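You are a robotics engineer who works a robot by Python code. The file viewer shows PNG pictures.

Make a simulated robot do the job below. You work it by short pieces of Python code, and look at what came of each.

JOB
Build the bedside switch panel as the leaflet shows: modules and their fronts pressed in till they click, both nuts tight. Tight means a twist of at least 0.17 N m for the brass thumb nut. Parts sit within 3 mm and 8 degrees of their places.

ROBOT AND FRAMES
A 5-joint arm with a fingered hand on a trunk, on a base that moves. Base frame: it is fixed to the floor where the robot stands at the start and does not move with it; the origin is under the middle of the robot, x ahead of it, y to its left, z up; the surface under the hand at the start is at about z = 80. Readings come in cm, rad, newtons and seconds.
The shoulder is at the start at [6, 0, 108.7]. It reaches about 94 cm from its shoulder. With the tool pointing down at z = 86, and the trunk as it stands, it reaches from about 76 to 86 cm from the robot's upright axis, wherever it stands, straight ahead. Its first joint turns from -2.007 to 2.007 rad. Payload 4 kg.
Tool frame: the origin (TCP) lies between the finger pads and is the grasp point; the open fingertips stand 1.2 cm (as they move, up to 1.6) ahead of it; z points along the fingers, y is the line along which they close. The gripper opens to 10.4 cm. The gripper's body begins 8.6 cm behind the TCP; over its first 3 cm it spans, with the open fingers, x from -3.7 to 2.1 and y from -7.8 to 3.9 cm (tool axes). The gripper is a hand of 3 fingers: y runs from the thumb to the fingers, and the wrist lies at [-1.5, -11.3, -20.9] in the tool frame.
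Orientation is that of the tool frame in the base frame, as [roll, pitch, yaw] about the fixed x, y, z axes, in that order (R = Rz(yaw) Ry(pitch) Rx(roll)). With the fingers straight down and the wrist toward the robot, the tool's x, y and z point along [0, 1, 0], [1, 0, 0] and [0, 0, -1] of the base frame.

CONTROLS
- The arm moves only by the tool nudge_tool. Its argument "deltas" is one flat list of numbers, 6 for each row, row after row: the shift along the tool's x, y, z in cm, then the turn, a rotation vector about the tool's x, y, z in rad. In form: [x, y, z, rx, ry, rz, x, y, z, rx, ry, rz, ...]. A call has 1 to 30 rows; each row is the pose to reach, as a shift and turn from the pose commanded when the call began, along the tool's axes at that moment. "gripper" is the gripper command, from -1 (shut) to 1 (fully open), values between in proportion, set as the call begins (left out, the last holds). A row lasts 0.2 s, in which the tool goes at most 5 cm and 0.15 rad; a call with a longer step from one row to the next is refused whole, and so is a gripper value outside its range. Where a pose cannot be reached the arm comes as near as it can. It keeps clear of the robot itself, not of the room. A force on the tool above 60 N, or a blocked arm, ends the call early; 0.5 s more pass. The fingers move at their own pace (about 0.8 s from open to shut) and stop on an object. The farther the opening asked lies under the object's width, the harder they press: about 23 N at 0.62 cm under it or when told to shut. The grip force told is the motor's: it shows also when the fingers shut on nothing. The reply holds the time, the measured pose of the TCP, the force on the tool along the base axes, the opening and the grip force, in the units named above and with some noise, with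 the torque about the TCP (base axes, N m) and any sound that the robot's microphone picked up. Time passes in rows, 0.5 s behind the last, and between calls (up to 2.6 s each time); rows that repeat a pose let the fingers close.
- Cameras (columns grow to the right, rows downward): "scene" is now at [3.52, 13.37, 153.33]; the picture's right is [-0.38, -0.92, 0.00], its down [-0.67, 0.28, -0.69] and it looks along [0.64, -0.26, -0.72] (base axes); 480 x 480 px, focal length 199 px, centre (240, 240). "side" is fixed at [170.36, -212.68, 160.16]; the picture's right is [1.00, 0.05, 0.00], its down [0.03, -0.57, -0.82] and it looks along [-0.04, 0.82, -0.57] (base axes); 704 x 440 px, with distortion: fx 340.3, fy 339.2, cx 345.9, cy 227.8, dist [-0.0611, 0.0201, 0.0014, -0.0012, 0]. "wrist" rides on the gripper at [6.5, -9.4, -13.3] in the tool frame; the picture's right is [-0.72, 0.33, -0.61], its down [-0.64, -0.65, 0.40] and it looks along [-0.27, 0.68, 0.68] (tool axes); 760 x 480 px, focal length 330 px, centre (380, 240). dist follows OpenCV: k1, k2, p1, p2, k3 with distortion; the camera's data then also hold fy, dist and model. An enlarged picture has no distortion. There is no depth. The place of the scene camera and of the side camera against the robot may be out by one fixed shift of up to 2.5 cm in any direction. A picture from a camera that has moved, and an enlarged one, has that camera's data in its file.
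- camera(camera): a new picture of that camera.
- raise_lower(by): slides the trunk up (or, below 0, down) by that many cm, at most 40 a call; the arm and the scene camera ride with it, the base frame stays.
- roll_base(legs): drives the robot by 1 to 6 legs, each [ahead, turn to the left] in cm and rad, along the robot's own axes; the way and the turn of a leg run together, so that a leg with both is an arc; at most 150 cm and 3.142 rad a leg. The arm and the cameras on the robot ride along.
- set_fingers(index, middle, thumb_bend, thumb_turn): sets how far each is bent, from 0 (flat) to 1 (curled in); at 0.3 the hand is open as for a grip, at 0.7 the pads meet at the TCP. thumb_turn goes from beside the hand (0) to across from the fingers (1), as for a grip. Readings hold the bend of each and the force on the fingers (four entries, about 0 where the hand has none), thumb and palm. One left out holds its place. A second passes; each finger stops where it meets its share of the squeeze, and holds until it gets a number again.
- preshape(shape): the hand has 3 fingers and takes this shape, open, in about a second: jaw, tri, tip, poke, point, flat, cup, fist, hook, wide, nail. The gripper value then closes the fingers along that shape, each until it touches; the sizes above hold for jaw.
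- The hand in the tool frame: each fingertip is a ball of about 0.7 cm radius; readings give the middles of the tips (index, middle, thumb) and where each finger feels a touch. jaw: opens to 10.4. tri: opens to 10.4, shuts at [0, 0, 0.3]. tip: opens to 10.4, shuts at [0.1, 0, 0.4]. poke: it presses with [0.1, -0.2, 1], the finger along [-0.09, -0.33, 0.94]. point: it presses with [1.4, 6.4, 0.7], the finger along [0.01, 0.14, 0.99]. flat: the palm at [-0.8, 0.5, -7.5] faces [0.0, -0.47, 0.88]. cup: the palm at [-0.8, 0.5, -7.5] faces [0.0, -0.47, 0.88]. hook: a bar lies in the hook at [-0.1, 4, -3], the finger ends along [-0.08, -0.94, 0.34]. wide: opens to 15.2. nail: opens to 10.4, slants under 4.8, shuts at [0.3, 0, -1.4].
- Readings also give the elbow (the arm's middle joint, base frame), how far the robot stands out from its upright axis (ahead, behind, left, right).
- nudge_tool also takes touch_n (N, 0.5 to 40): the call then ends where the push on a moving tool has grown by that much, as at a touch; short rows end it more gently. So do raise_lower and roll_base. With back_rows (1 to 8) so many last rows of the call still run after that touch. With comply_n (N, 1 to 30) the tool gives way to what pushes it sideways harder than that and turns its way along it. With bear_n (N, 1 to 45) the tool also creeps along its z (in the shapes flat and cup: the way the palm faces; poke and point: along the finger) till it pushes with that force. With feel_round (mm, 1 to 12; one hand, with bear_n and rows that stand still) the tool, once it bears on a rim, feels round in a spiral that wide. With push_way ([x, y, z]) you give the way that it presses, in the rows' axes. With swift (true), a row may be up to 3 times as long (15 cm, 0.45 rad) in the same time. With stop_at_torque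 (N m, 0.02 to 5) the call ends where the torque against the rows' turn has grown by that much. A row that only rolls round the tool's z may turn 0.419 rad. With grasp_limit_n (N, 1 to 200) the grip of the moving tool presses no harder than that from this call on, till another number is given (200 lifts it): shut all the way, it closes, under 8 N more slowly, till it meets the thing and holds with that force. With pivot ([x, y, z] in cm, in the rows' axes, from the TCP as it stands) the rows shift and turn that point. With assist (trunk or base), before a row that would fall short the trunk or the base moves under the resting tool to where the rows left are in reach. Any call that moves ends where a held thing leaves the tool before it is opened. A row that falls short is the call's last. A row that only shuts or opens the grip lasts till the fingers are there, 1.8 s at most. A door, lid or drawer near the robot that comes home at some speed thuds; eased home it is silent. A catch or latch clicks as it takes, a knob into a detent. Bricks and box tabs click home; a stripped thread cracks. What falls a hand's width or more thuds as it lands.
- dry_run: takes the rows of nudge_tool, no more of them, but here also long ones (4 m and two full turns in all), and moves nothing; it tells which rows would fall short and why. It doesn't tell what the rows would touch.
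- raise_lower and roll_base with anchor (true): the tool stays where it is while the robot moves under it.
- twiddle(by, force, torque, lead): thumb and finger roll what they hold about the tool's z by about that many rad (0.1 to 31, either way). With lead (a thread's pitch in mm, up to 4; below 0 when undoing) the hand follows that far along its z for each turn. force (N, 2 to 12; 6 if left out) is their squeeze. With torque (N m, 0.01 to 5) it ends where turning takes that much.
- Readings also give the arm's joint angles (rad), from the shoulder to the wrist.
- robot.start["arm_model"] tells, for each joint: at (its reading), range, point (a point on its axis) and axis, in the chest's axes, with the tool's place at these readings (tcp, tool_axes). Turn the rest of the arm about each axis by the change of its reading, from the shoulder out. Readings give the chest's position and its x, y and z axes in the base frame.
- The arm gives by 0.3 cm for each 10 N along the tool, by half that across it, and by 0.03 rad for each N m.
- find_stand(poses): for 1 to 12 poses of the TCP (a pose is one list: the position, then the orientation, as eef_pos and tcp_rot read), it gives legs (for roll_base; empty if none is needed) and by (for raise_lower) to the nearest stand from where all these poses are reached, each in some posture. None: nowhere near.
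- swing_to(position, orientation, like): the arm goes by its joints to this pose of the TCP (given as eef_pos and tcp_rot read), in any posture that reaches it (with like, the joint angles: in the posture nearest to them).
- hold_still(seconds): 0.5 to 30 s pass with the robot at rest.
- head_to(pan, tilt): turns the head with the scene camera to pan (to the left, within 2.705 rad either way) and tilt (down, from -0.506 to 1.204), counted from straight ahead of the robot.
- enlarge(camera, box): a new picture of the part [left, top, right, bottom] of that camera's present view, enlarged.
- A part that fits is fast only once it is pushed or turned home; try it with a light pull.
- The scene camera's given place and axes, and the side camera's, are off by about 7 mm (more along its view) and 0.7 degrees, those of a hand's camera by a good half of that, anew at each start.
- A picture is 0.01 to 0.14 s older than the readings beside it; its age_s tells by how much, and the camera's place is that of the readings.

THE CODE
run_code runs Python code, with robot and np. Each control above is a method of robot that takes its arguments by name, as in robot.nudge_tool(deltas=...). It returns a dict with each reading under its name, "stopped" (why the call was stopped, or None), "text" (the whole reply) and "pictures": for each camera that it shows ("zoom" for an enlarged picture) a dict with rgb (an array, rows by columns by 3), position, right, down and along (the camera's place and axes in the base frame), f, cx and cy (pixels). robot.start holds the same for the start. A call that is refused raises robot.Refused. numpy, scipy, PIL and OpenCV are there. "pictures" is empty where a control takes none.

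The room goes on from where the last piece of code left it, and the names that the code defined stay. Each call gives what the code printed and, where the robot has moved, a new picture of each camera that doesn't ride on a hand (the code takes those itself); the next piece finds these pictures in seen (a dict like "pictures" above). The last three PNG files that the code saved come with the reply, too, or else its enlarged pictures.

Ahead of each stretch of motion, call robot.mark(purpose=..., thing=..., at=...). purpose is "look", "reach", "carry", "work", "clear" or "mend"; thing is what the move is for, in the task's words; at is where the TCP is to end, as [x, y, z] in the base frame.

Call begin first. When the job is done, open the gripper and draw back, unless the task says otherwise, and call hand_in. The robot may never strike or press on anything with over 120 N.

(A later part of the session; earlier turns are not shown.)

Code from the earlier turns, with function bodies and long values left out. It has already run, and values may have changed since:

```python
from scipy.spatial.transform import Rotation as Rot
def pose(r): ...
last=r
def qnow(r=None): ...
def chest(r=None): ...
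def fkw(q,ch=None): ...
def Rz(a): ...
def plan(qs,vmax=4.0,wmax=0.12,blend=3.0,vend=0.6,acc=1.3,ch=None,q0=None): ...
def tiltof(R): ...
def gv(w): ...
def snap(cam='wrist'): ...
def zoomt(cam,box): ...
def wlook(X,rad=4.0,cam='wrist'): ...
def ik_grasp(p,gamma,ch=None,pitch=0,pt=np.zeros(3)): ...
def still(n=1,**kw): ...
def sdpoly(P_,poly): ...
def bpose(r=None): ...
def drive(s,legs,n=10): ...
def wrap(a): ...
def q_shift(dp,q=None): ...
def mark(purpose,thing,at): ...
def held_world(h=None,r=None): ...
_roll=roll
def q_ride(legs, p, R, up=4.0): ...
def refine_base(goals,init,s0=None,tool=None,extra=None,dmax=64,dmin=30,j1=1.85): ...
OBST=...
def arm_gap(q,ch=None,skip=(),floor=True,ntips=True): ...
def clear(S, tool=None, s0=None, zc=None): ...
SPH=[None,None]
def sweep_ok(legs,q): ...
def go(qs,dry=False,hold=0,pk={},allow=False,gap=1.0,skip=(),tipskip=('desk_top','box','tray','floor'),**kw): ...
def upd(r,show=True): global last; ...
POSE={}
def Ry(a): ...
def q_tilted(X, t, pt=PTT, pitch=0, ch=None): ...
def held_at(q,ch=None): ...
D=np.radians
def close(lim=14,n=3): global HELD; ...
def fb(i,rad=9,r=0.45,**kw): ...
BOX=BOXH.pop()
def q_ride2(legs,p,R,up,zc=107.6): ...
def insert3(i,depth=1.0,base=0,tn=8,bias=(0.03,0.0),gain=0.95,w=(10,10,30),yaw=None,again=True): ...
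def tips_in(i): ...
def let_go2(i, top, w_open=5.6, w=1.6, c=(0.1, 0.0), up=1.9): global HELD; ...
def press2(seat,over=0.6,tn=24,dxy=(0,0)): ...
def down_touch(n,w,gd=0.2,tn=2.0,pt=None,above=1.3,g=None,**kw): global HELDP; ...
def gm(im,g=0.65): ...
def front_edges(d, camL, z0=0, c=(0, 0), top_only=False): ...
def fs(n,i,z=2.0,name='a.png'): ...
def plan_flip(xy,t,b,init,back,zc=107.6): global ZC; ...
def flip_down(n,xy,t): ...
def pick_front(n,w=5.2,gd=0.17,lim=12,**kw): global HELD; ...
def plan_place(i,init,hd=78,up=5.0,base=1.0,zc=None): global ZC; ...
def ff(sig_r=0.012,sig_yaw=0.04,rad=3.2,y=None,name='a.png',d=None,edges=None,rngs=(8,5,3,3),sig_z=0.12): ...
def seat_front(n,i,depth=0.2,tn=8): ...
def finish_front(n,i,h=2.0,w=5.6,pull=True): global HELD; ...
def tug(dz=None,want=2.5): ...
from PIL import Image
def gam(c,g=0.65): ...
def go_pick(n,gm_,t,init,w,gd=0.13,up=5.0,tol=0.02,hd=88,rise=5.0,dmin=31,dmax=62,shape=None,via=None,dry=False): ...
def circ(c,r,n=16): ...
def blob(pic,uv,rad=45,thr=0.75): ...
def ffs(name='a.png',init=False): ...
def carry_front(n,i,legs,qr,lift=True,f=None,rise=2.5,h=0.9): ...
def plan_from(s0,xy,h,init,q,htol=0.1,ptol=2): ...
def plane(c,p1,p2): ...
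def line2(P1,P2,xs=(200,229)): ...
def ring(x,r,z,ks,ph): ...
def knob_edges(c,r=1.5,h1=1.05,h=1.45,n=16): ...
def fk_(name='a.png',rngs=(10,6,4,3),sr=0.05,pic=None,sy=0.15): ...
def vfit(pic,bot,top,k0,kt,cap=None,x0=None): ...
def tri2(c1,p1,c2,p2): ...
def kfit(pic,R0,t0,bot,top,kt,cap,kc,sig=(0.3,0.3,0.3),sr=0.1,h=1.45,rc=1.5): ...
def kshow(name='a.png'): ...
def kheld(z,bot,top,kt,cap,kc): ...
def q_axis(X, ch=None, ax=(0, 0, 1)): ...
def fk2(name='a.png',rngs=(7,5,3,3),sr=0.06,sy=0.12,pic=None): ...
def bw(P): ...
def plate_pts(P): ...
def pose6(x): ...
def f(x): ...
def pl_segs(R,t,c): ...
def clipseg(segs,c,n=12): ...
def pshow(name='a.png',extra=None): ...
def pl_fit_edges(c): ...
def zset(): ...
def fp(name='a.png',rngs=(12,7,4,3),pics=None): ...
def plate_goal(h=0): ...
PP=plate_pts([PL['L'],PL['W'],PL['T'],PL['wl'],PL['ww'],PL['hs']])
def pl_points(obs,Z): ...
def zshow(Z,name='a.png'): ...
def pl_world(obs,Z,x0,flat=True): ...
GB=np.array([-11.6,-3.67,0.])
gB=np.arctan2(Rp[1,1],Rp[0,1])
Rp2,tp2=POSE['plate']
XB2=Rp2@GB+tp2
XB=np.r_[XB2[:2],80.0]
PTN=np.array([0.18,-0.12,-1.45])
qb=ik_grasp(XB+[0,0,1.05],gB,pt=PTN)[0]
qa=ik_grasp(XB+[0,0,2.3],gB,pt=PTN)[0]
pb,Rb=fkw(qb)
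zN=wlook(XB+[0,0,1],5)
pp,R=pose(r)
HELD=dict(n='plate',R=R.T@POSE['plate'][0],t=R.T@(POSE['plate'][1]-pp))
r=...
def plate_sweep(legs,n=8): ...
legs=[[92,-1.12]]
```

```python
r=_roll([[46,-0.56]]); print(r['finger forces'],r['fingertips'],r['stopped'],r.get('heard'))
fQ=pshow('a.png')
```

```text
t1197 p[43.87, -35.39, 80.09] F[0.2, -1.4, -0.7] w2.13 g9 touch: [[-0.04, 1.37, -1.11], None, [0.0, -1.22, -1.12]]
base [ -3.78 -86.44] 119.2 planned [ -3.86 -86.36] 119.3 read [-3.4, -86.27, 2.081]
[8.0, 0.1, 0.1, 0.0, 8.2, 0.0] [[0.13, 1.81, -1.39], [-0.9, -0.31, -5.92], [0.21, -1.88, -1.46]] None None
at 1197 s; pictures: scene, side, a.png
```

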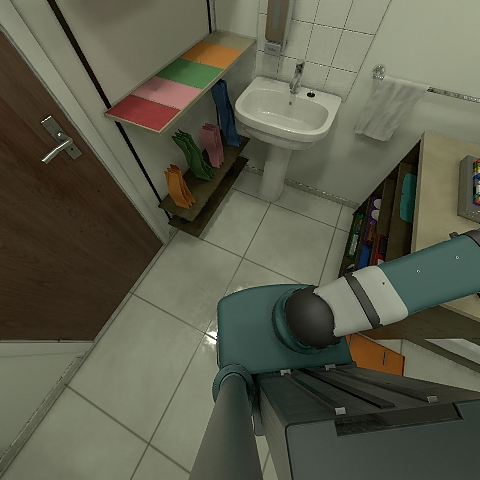

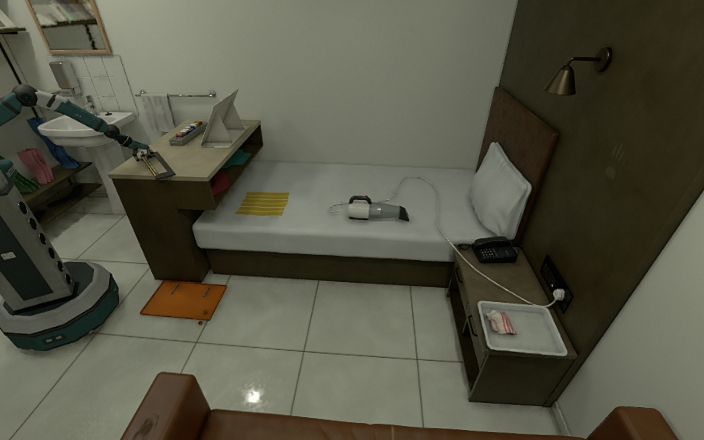

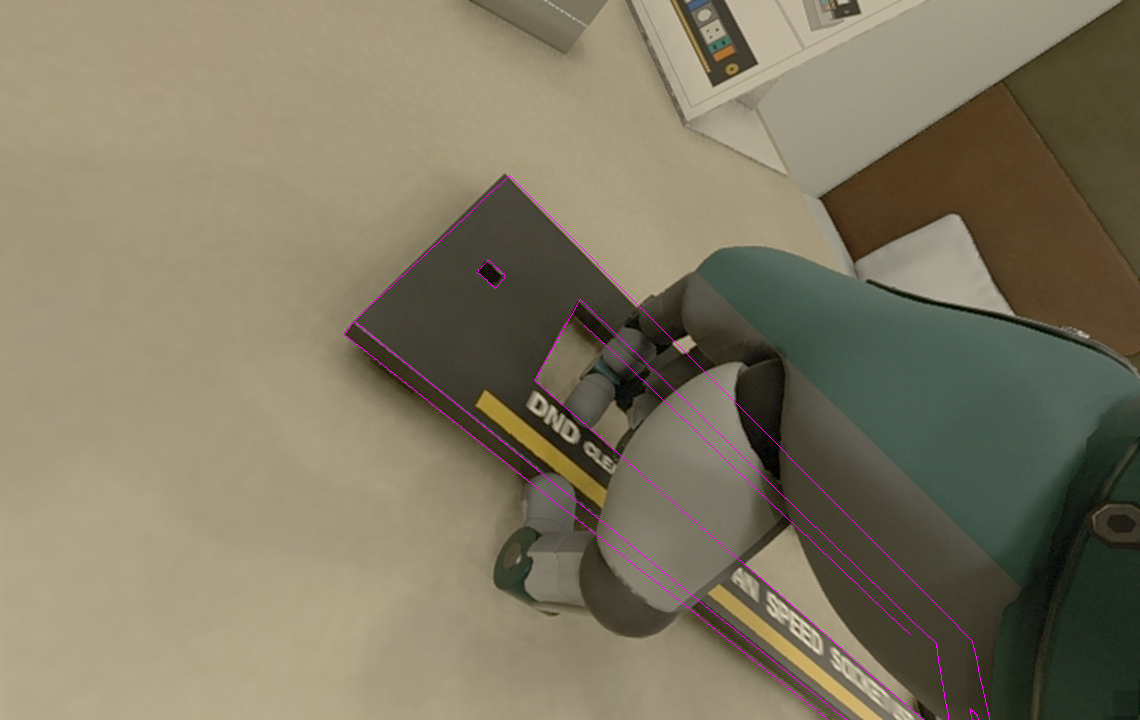

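```python
legs=[[48,-0.58]]; plate_sweep(legs,3)
r=_roll(legs); print(r['finger forces'],r['fingertips'],r['stopped'],r.get('heard'))
fQ=pshow('a.png'); fb(8,rad=8,r=0.9)
```

```text
[ -3.8 -86.4] 119 com [ 54.1 -41.7] gam 41 [[46.0, -24.0], [38.0, -30.0], [63.0, -59.0], [70.0, -53.0]] box gap 13.4
[-10.2 -71.8] 108 com [ 55.2 -39. ] gam 29 [[50.0, -20.0], [42.0, -25.0], [60.0, -58.0], [69.0, -53.0]] box gap 9.0
[-13.7 -56.2] 97 com [ 56.8 -36.6] gam 18 [[56.0, -17.0], [46.0, -20.0], [58.0, -56.0], [68.0, -53.0]] box gap 5.6
[-14.1 -40.2] 86 com [ 58.8 -34.5] gam 7 [[61.0, -15.0], [51.0, -16.0], [56.0, -54.0], [66.0, -53.0]] box gap 5.2
[10.   9.5  8.9 47.7 28.2 65.  45.8]
t1200 p[53.91, -24.01, 80.22] F[0.0, 0.9, -1.9] w2.13 g9 touch: [[0.05, 1.39, -1.12], None, [-0.01, -1.38, -1.21]]
base [-13.91 -40.25] 85.6 planned [-14.11 -40.25] 86.0 read [-13.91, -40.16, 1.497]
[7.8, 0.1, 0.0, 0.0, 7.8, 0.0] [[0.2, 1.78, -1.3], [-0.9, -0.31, -5.92], [0.21, -1.88, -1.46]] None None
bay 9 [51.416 -5.006 84.151] change [-0.145 -0.049  0.   ] [ 0.001  0.007 -0.219] 58 1.0 yaw -4.75
at 1201 s; pictures: scene, side, a.png, b.png
```

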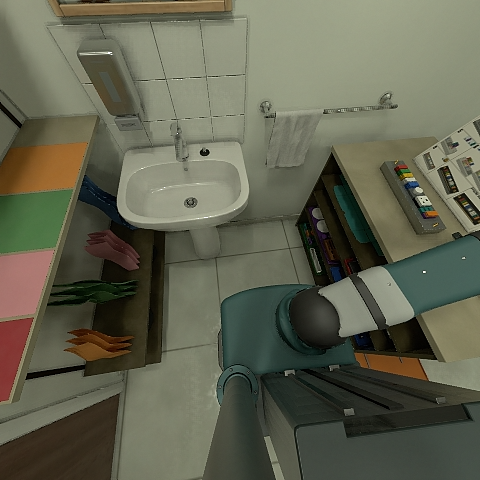

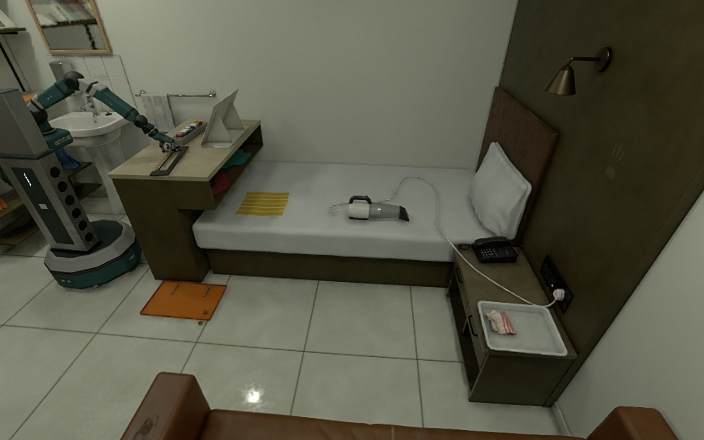

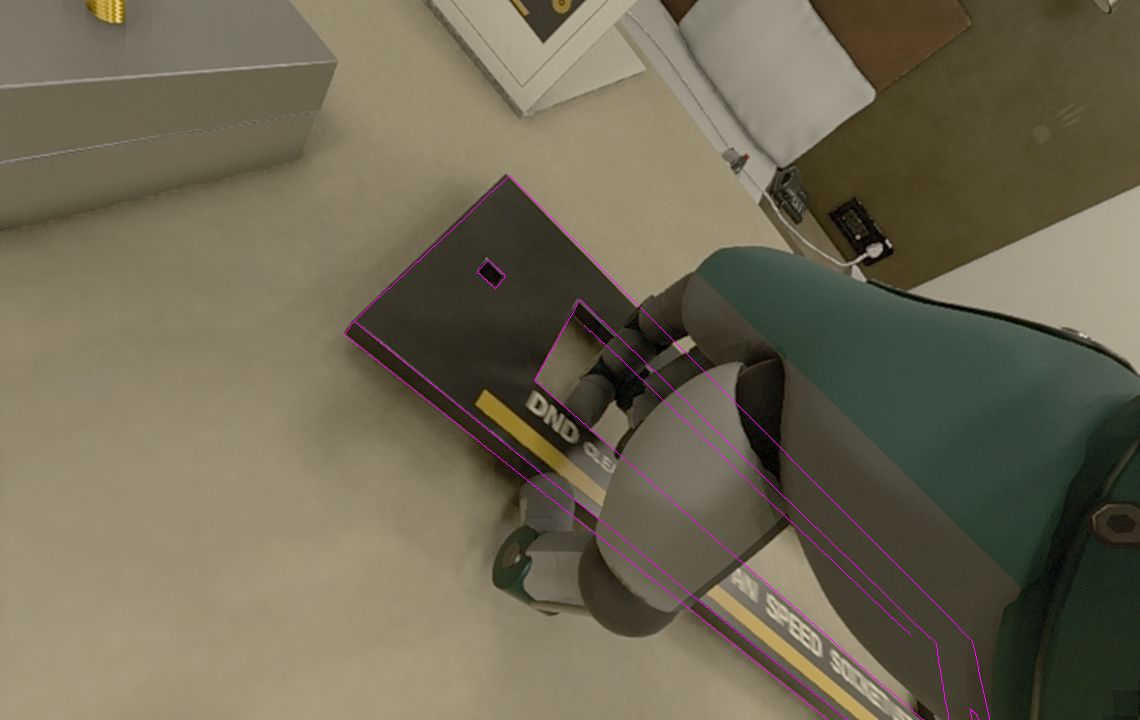

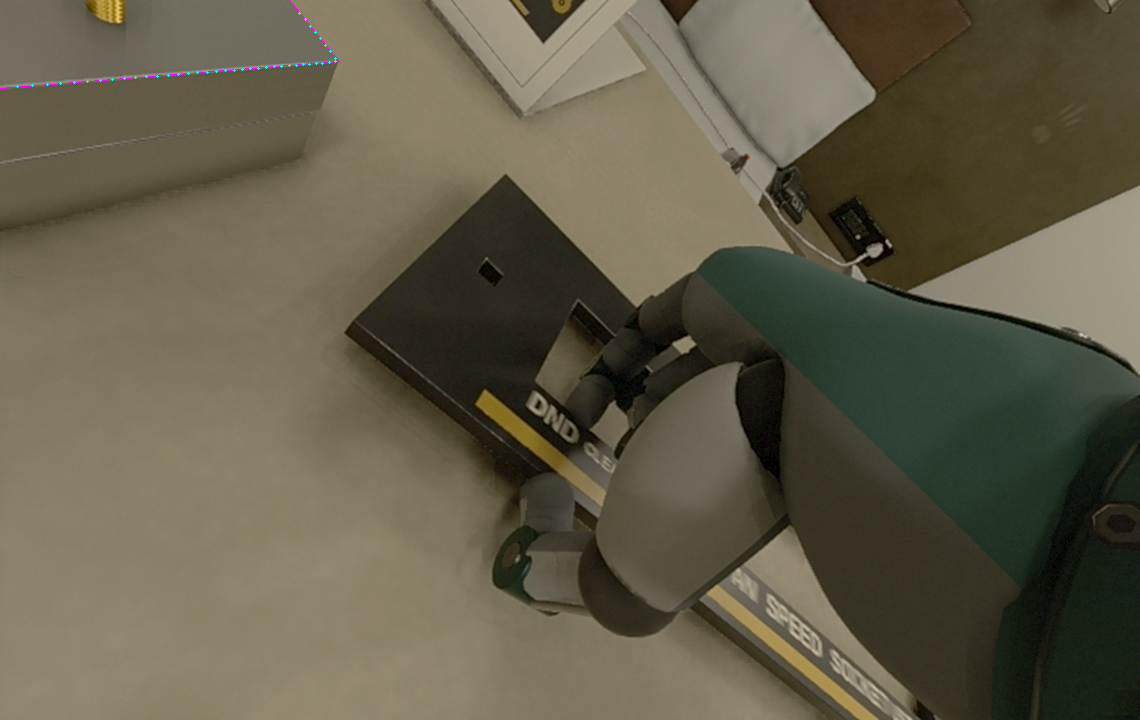

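```python
BOX[2]=D(-4.6)
PG=HELD['R']@(GB+[0,0,0.0])+HELD['t']; print('pinch point in tool',PG)
stud=bw([0,-17,1.75]); sl=np.arcsin(5.8/34.5)
def pinch_target(gam_):
    Rq=Rz(gam_-np.pi/2)@Ry(sl); return stud+Rq@(GB-[-15.5,0,0])
gq=D(-3)
for it in range(3):
    Xp=pinch_target(gq); qd=q_tilted(Xp,D(16.5),pt=PG); Rq=fkw(qd)[1]; gq=np.arctan2(Rq[1,1],Rq[0,1])
print(Xp,np.degrees(gq))
X0=pose(last)[0]+pose(last)[1]@PG
q1=q_tilted(X0+[-1.5,1.5,4.0],D(7),pt=PG); q2=q_tilted(Xp+[0.8,-4,1.6],D(14),pt=PG); q3=q_tilted(Xp+[0,0,1.3],D(16.5),pt=PG)
for q in plan([q1,q2,q3],vmax=1.6,vend=0.4,acc=0.4,blend=2):
    pq,Rq=fkw(q); Xq=pq+Rq@PG; ga=np.arctan2(Rq[1,1],Rq[0,1]); s_=np.arcsin((Xq[2]-80)/30.6); Rp_=Rz(ga-np.pi/2)@Ry(s_); C=np.array([Xq+Rp_@(np.array(v)-GB) for v in([-19,5,0],[-19,-5,0],[19,0,0])]); print(Xq.round(1),round(np.degrees(ga)),C.round(1).tolist())
r=go([q1,q2,q3],pk=dict(vmax=1.6,vend=0.4,acc=0.4,blend=2),gap=-1,skip=('box',)); print(r['finger forces'],r['fingertips'])
fQ=pshow('a.png'); zS=wlook(np.array([50,-22,84.]),16,cam='side'); Image.fromarray(gm(zS['rgb'])).save('b.png')
```

```text
pinch point in tool [ 0.201  0.015 -0.601]
[ 47.16  -13.074  85.246] -3.994845111958474
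[ 53.8 -23.7  81.2] 7 [[61.5, -15.3, 81.4], [51.6, -16.5, 81.4], [61.1, -53.6, 80.0]]
[ 53.5 -23.4  81.8] 5 [[61.4, -15.2, 82.3], [51.5, -16.2, 82.3], [60.1, -53.5, 80.0]]
[ 53.1 -23.   82.9] 3 [[61.4, -15.2, 83.6], [51.4, -15.8, 83.6], [58.5, -53.2, 80.0]]
[ 52.5 -22.4  84.1] 1 [[61.1, -15.0, 85.1], [51.1, -15.1, 85.1], [56.5, -52.7, 80.0]]
[ 51.7 -21.5  85.1] -1 [[60.5, -14.4, 86.3], [50.5, -14.2, 86.3], [54.7, -51.7, 80.0]]
[ 50.8 -20.4  85.6] -2 [[59.7, -13.5, 86.9], [49.7, -13.1, 86.9], [53.2, -50.6, 80.0]]
[ 49.8 -19.3  86. ] -3 [[58.9, -12.5, 87.5], [48.9, -11.9, 87.5], [51.8, -49.4, 80.0]]
[ 48.9 -18.1  86.4] -4 [[58.0, -11.5, 88.0], [48.0, -10.8, 88.0], [50.5, -48.2, 80.0]]
[ 48.1 -16.8  86.7] -4 [[57.3, -10.3, 88.3], [47.3, -9.5, 88.3], [49.5, -46.9, 80.0]]
[ 47.6 -15.3  86.7] -4 [[56.8, -8.8, 88.3], [46.8, -8.0, 88.3], [49.0, -45.4, 80.0]]
[ 47.4 -14.2  86.6] -4 [[56.6, -7.6, 88.2], [46.6, -6.9, 88.2], [48.9, -44.3, 80.0]]
[ 47.2 -13.5  86.6] -4 [[56.4, -6.9, 88.2], [46.4, -6.1, 88.2], [48.8, -43.5, 80.0]]
[ 47.2 -13.1  86.5] -4 [[56.3, -6.5, 88.1], [46.3, -5.8, 88.1], [48.7, -43.1, 80.0]]
t1204 p[47.25, -13.16, 85.98] F[0.5, -0.2, -1.2] w2.10 g9 touch: [[0.07, 1.27, -1.05], None, [0.1, -1.41, -1.27]]
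[7.4, 0.0, 0.0, 0.0, 7.3, 0.1] [[0.21, 1.8, -1.41], [-0.9, -0.31, -5.92], [0.21, -1.88, -1.46]]
at 1204 s; pictures: scene, side, a.png, b.png
```

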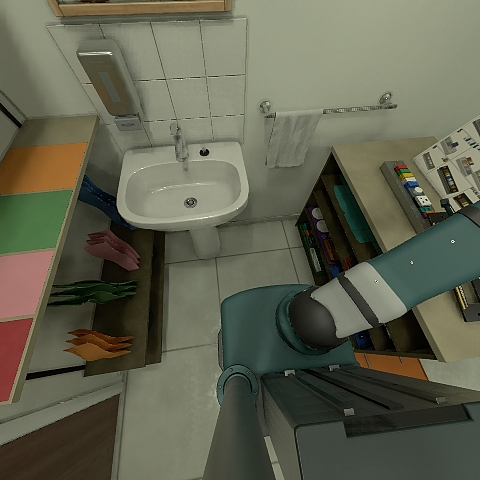

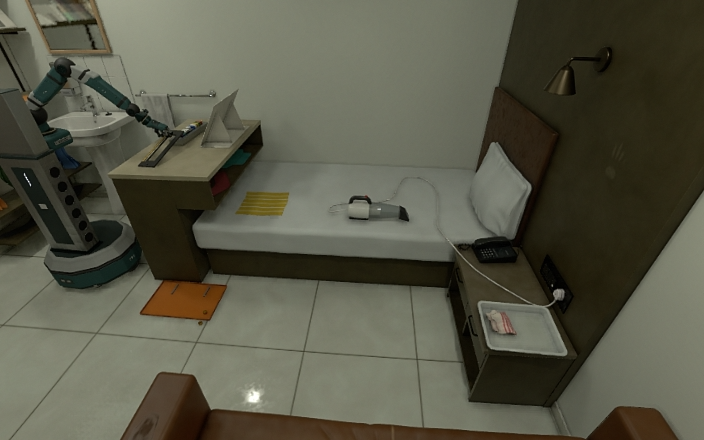

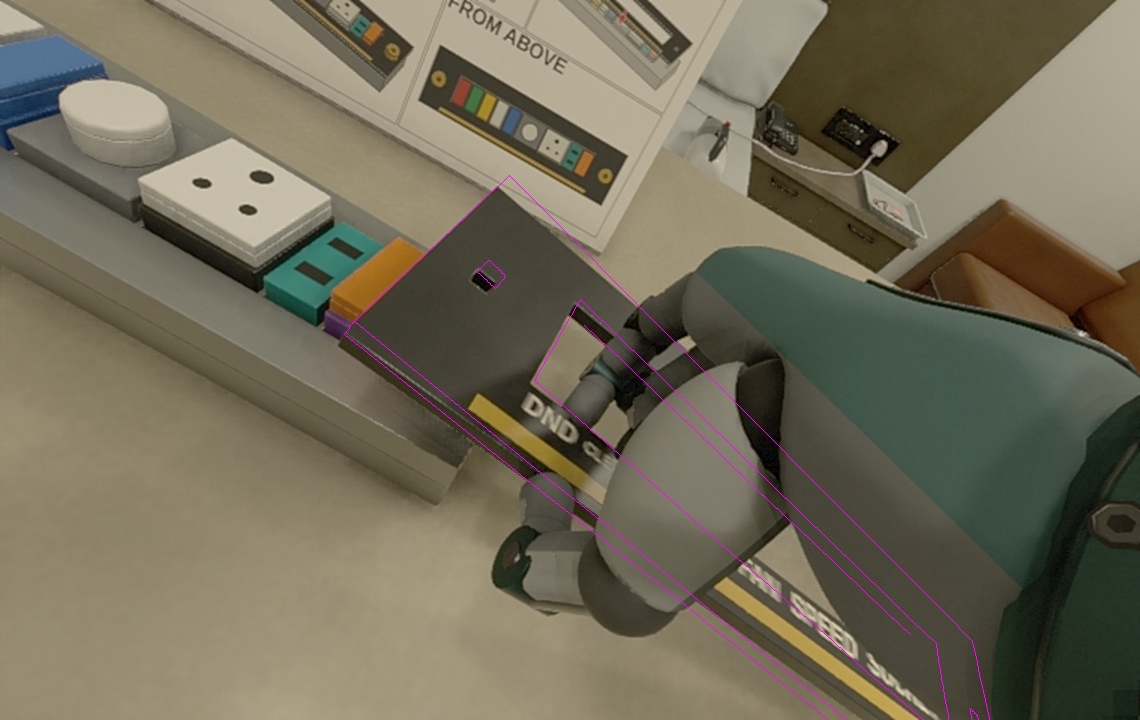

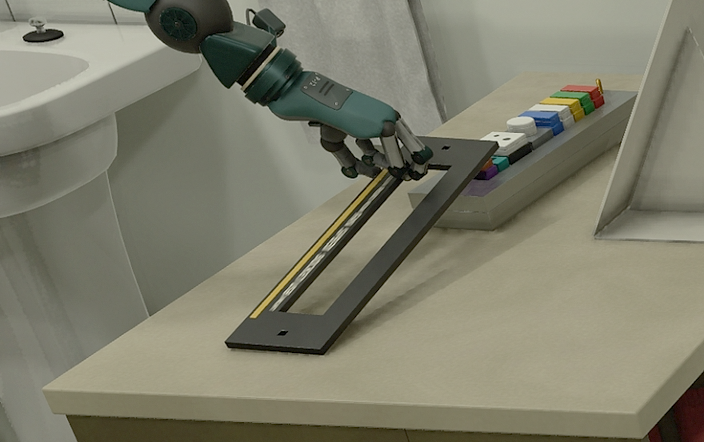

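```python
Rp,tp=pl_world([(0,k,u/1.5,v/1.5) for k,u,v in(('FL',498,187),('NL',351,332),('wFL',574,304),('wNL',531,384),('l1',484,266),('l2',496,278),('l3',485,292),('l4',472,278))],[fQ],[50,-25,84,D(-94),D(12),0],flat=False)
print('stud in plate frame',Rp.T@(stud-tp))
r=go([q_shift([0,0.1,-1.45])],pk=dict(vmax=0.4,vend=0.15,acc=0.3),touch_n=2.0,gap=-1,skip=('box',),hold=1); print(r['finger forces'],r.get('mean force'))
mark('clear','cover plate',pose(last)[0]+[0,-3,5])
HELD=None; r=still(2,gripper=gv(3.7)); print(r.get('heard'),r['finger forces'])
fQ=snap('wrist'); Image.fromarray(gm(fQ['rgb'])).resize((1140,720),Image.LANCZOS).save('a.png'); zS=wlook(np.array([50,-22,84.]),16,cam='side'); Image.fromarray(gm(zS['rgb'])).save('b.png')
```

```text
[ 50.32 -24.57  83.52] [-93.53  14.22  -1.8 ] 1.18
stud in plate frame [-15.218  -0.114  -1.399]
t1205 p[47.14, -13.05, 84.34] F[0.0, 0.6, 1.2] w2.08 g10 touch: [[-0.04, 1.32, -1.14], None, [0.07, -1.41, -1.13]] stopped: stopped in row 6: the force on the tool changed by as much as was asked; the commanded pose now lies on the ro
[8.5, 0.0, 0.0, 0.1, 8.7, 0.0] None
t1207 p[47.14, -13.03, 84.33] F[0.02, 0.13, 0.41] w3.64 g0
None [0.0, 0.1, 0.0, 0.0, 0.0, 0.0]
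at 1207 s; pictures: scene, side, a.png, b.png
```

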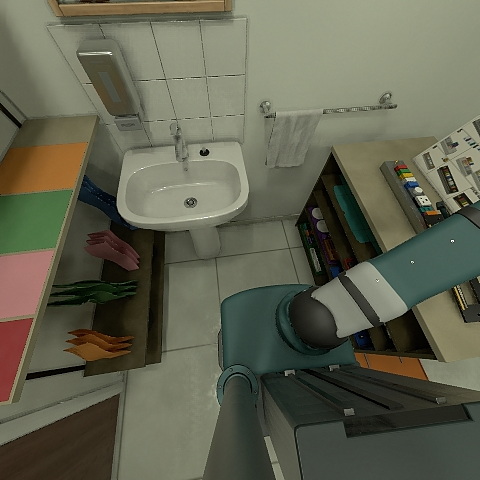

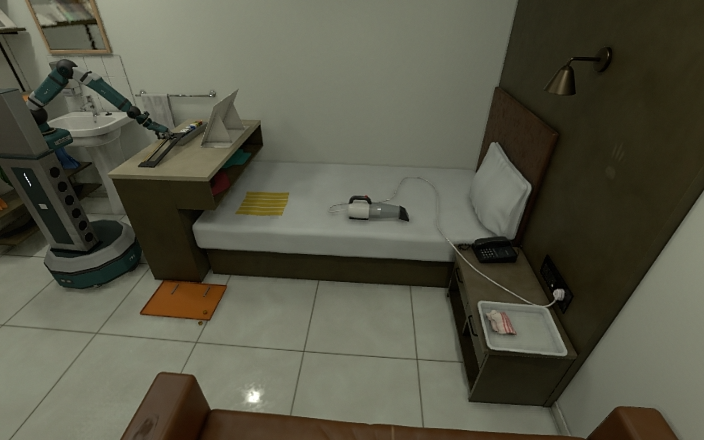

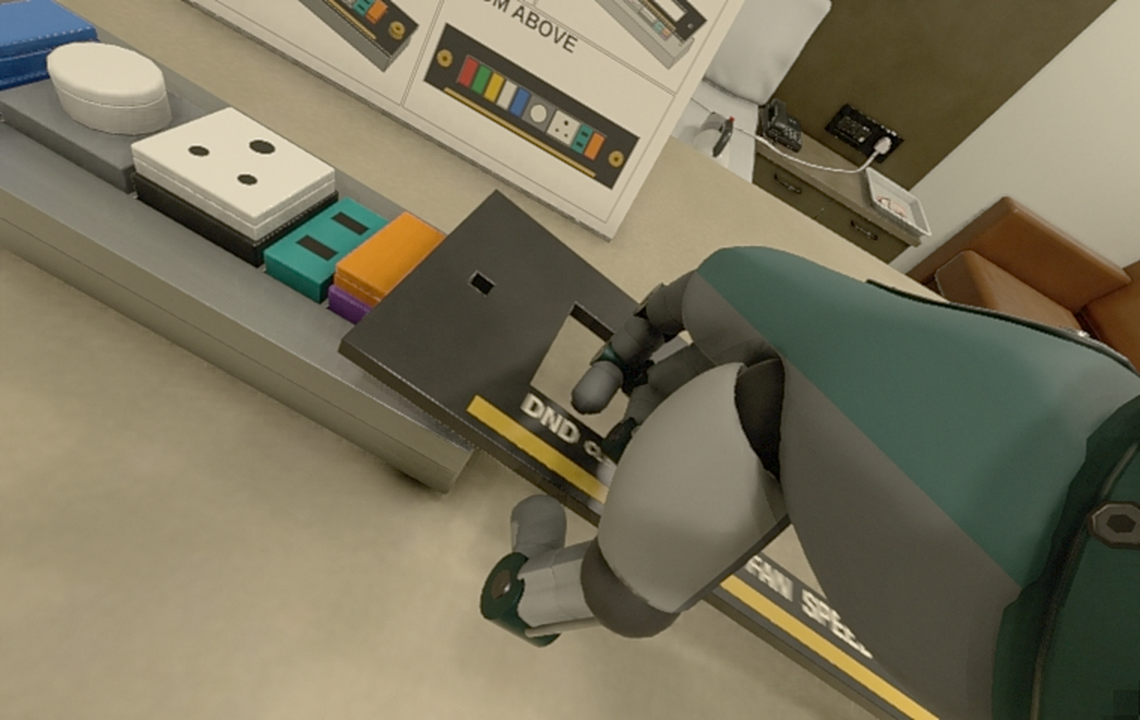

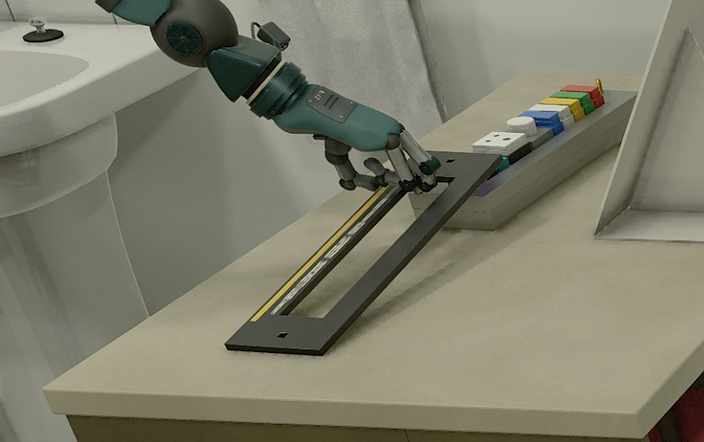

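```python
Pc=np.array([50.2,-24.8,82.9])
qh=q_tilted(Pc+[0,0.6,4.6],D(9.6),pt=np.zeros(3)); pnow,Rn_=pose(last)
mark('reach','cover plate',Pc)
r=go([q_shift(-Rn_[:,2]*3.2),qh],pk=dict(vmax=3,vend=0.6,acc=0.7,blend=1.5),skip=('box',)); assert np.linalg.norm(pose(r)[0]-fkw(qh)[0])<1.2
upd(robot.preshape(shape='wide'))
Z=zset()
for z in Z[1:]: z['read']=Z[0]['read']
pp,R=pose(last); Rp0=Rz(D(-93.6))@Ry(D(9.6)); HELD=dict(n='plate',R=R.T@Rp0,t=R.T@(Pc-pp)); zshow(Z)
```

```text
t1209 p[50.22, -24.34, 87.72] F[-0.4, 0.2, 0.2] w3.64 g0
t1210 p[50.22, -24.37, 87.72] F[0.6, 0.3, 0.5] w14.81 g0
at 1210 s; pictures: scene, side, a.png
```

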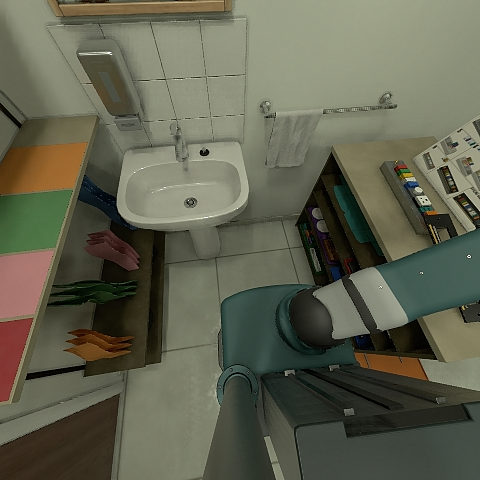

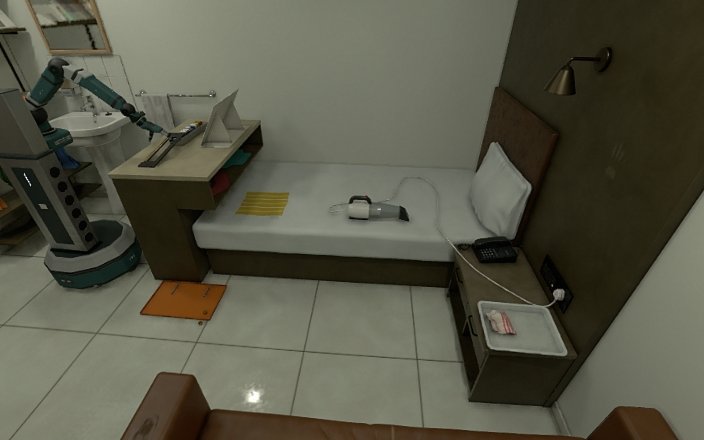

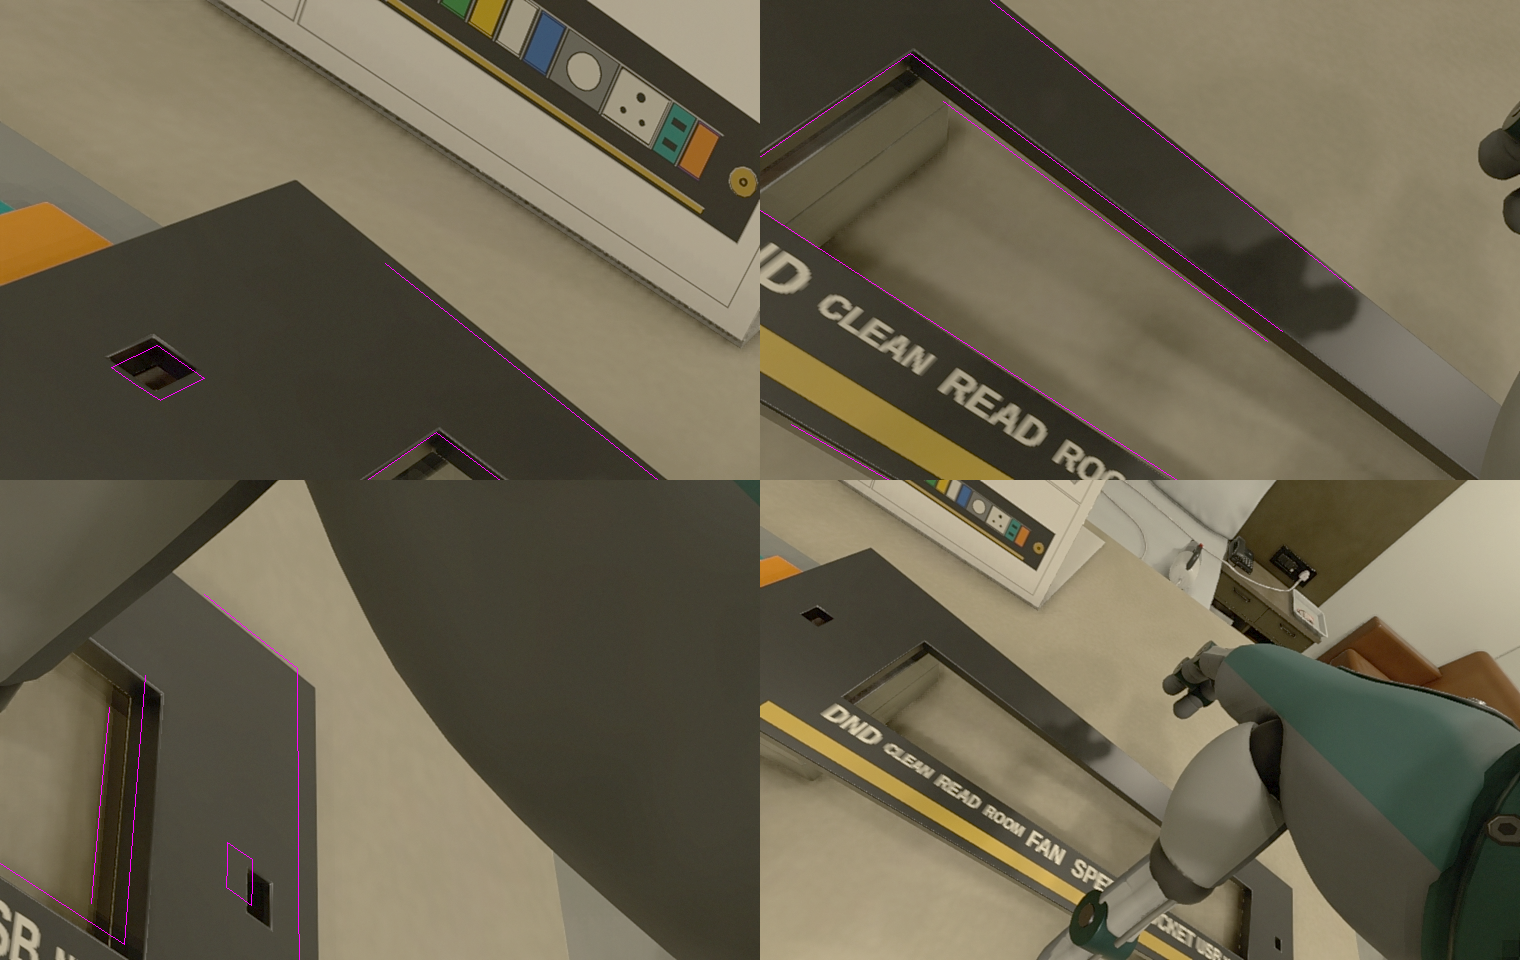

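```python
HELDP=dict(HELD)
pl_points([(0,'l4',107,356),(0,'l1',153,334),(0,'l2',200,369),(0,'l3',155,392),(0,'FL',296,180),(0,'wFL',439,428),(2,'FR',315,207),(2,'wFR',163,212),(2,'r1',248,385),(2,'r2',272,402),(2,'r3',272,450),(2,'r4',247,433)],Z)
fp(pics=Z,rngs=(4,3,3))
Rp,tp=held_world(); HELD=None; POSE['plate']=(Rp,tp); print(tp,np.degrees(Rot.from_matrix(Rp).as_euler('ZYX')).round(2))
PTW=np.array([-0.12,-0.12,-1.1]); Xg=tp+Rp@[0,0,0.82]; ya=np.arctan2(Rp[1,1],Rp[0,1])
qb,e=ik_grasp(Xg,ya,pitch=-np.arcsin(Rp[2,1]),pt=PTW); pb,Rb=fkw(qb); print(e,tiltof(Rb),pb,arm_gap(qb))
qa=q_shift(-Rb[:,2]*3.4,qb)
```

```text
[-1.312 -0.248  4.238] [-0.346  0.142 -0.373] 0.5417102367665478
held [-1.298 -0.257  4.263] rv [ 0.03  0.12 -0.42] change [ 0.01 -0.01  0.02] [ 0.38 -0.02 -0.04] [84, 304, 150] 0.81
[ 49.931 -24.903  83.298] [-94.02   9.72  -0.04]
5.598471026737609e-13 8.10001543786628 [ 50.06  -24.776  83.034] (3.3, 'desk_top', 'middle')
at 1210 s; pictures: a.png
```

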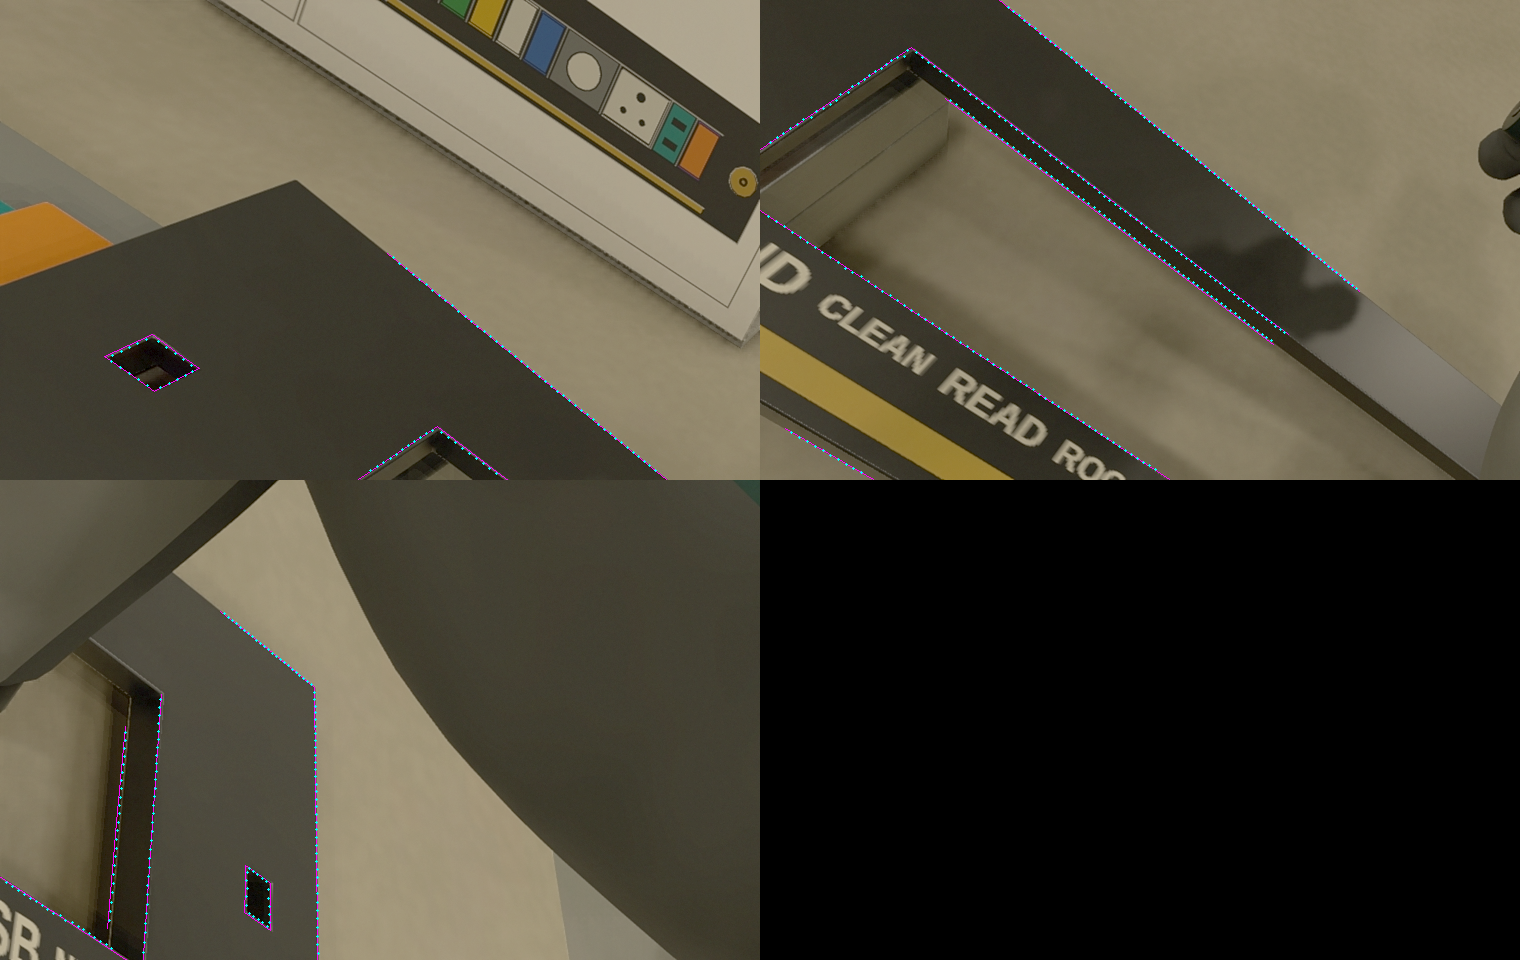

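```python
r=go([qa,qb],pk=dict(vmax=1.3,vend=0.15,acc=0.35,blend=0.8),touch_n=2.5,gripper=0.58,gap=0.3); print(pose(r)[0]-pb,r['finger forces'],r['fingertips']); assert not r['stopped']
HELDP=dict(n='plate',R=Rb.T@Rp,t=Rb.T@(tp-pose(r)[0]))
r=close(12,n=2); print(r['width'],r.get('mean force')); assert 9.2<r['width']<10.9
def zset():
    return [zoomt('wrist',b) for b in ([0,0,285,180],[100,140,420,342],[450,354,649.5,480])]
Z=zset()
for z in Z[1:]: z['read']=Z[0]['read']
zshow(Z)
```

```text
t1212 p[50.19, -24.59, 83.04] F[-0.4, -0.4, 0.2] w11.97 g0
[0.13  0.186 0.006] [0.0, 0.0, 0.1, 0.0, 0.1, 0.1] [[0.56, 6.68, -0.21], [-1.06, 6.67, -0.08], [-0.01, -6.76, -0.3]]
t1213 p[50.2, -24.62, 83.01] F[0.11, -0.1, 0.41] w10.23 g2 touch: [[0.78, 4.75, -1.14], [-1.04, 4.77, -0.17], [0.03, -5.26, -0.99]]
t1214 p[50.15, -24.62, 83.08] F[0.5, -0.2, 1.96] w9.12 g12 touch: [[0.66, 4.61, -1.05], [-1.17, 4.57, -0.27], [0.02, -5.37, -0.9]]
   forces [11.4, 3.5, 0.0, 0.1, 14.5, 0.0] [[0.6, 5.72, 0.25], [-1.13, 4.87, 0.36], [-0.04, -6.05, 0.09]]
9.12 [0.5, -0.2, 1.96]
Traceback (most recent call last):
  File "code415", line 3, in <module>
    r=close(12,n=2); print(r['width'],r.get('mean force')); assert 9.2<r['width']<10.9
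                                                                   ^^^^^^^^^^^^^^^^^^^
AssertionError
at 1214 s; pictures: scene, side
```

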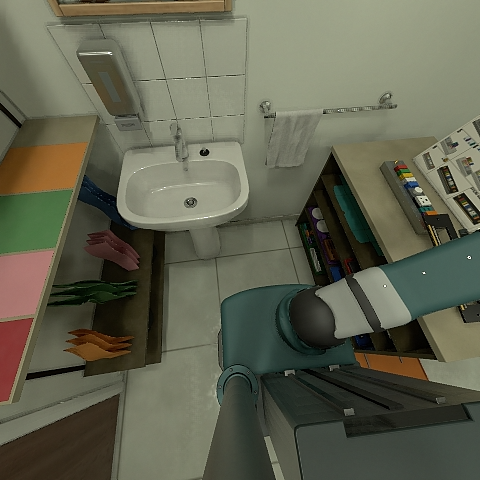

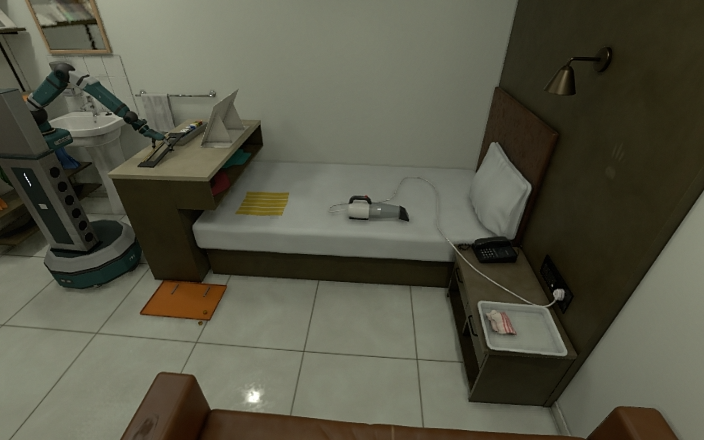

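```python
Z=zset()
for z in Z[1:]: z['read']=Z[0]['read']
zshow(Z,'b.png'); fp(pics=Z,rngs=(22,14,8,4,3))
LOADS=np.array([np.r_[HELD['R']@[x,y,0.4]+HELD['t'],0.45] for x in np.linspace(-18.5,18.5,9) for y in (-4.5,0,4.5)]); SPH[1]=None
legs=refine_base([(*plate_goal(),0)],[[47,-0.2]],extra=lambda e:10*abs(wrap(e[2]-D(75))),dmin=38,dmax=56)
qr=q_ride(legs,*plate_goal(),up=5.2); print(qr.round(2),sweep_ok(legs,qr),held_at(qr)[1],held_at(qr)[0][:,2])
```

```text
held [-0.202 -0.392 -0.17 ] rv [ 0.18 -0.21  0.43] change [ 0.09 -0.15  0.13] [ 0.18 -0.21  0.43] [183, 226, 130] 0.69
legs [[49.4, -0.3858]] cost 53 viol 0.000 end [-0.9  7.1] 63 [(0.0, 40.0, 70)]
[ 1.23  0.4   2.13 -0.03 -0.04] True [ 35.295 -19.829  89.361] [-0. -0.  1.]
at 1214 s; pictures: b.png, a.png
```

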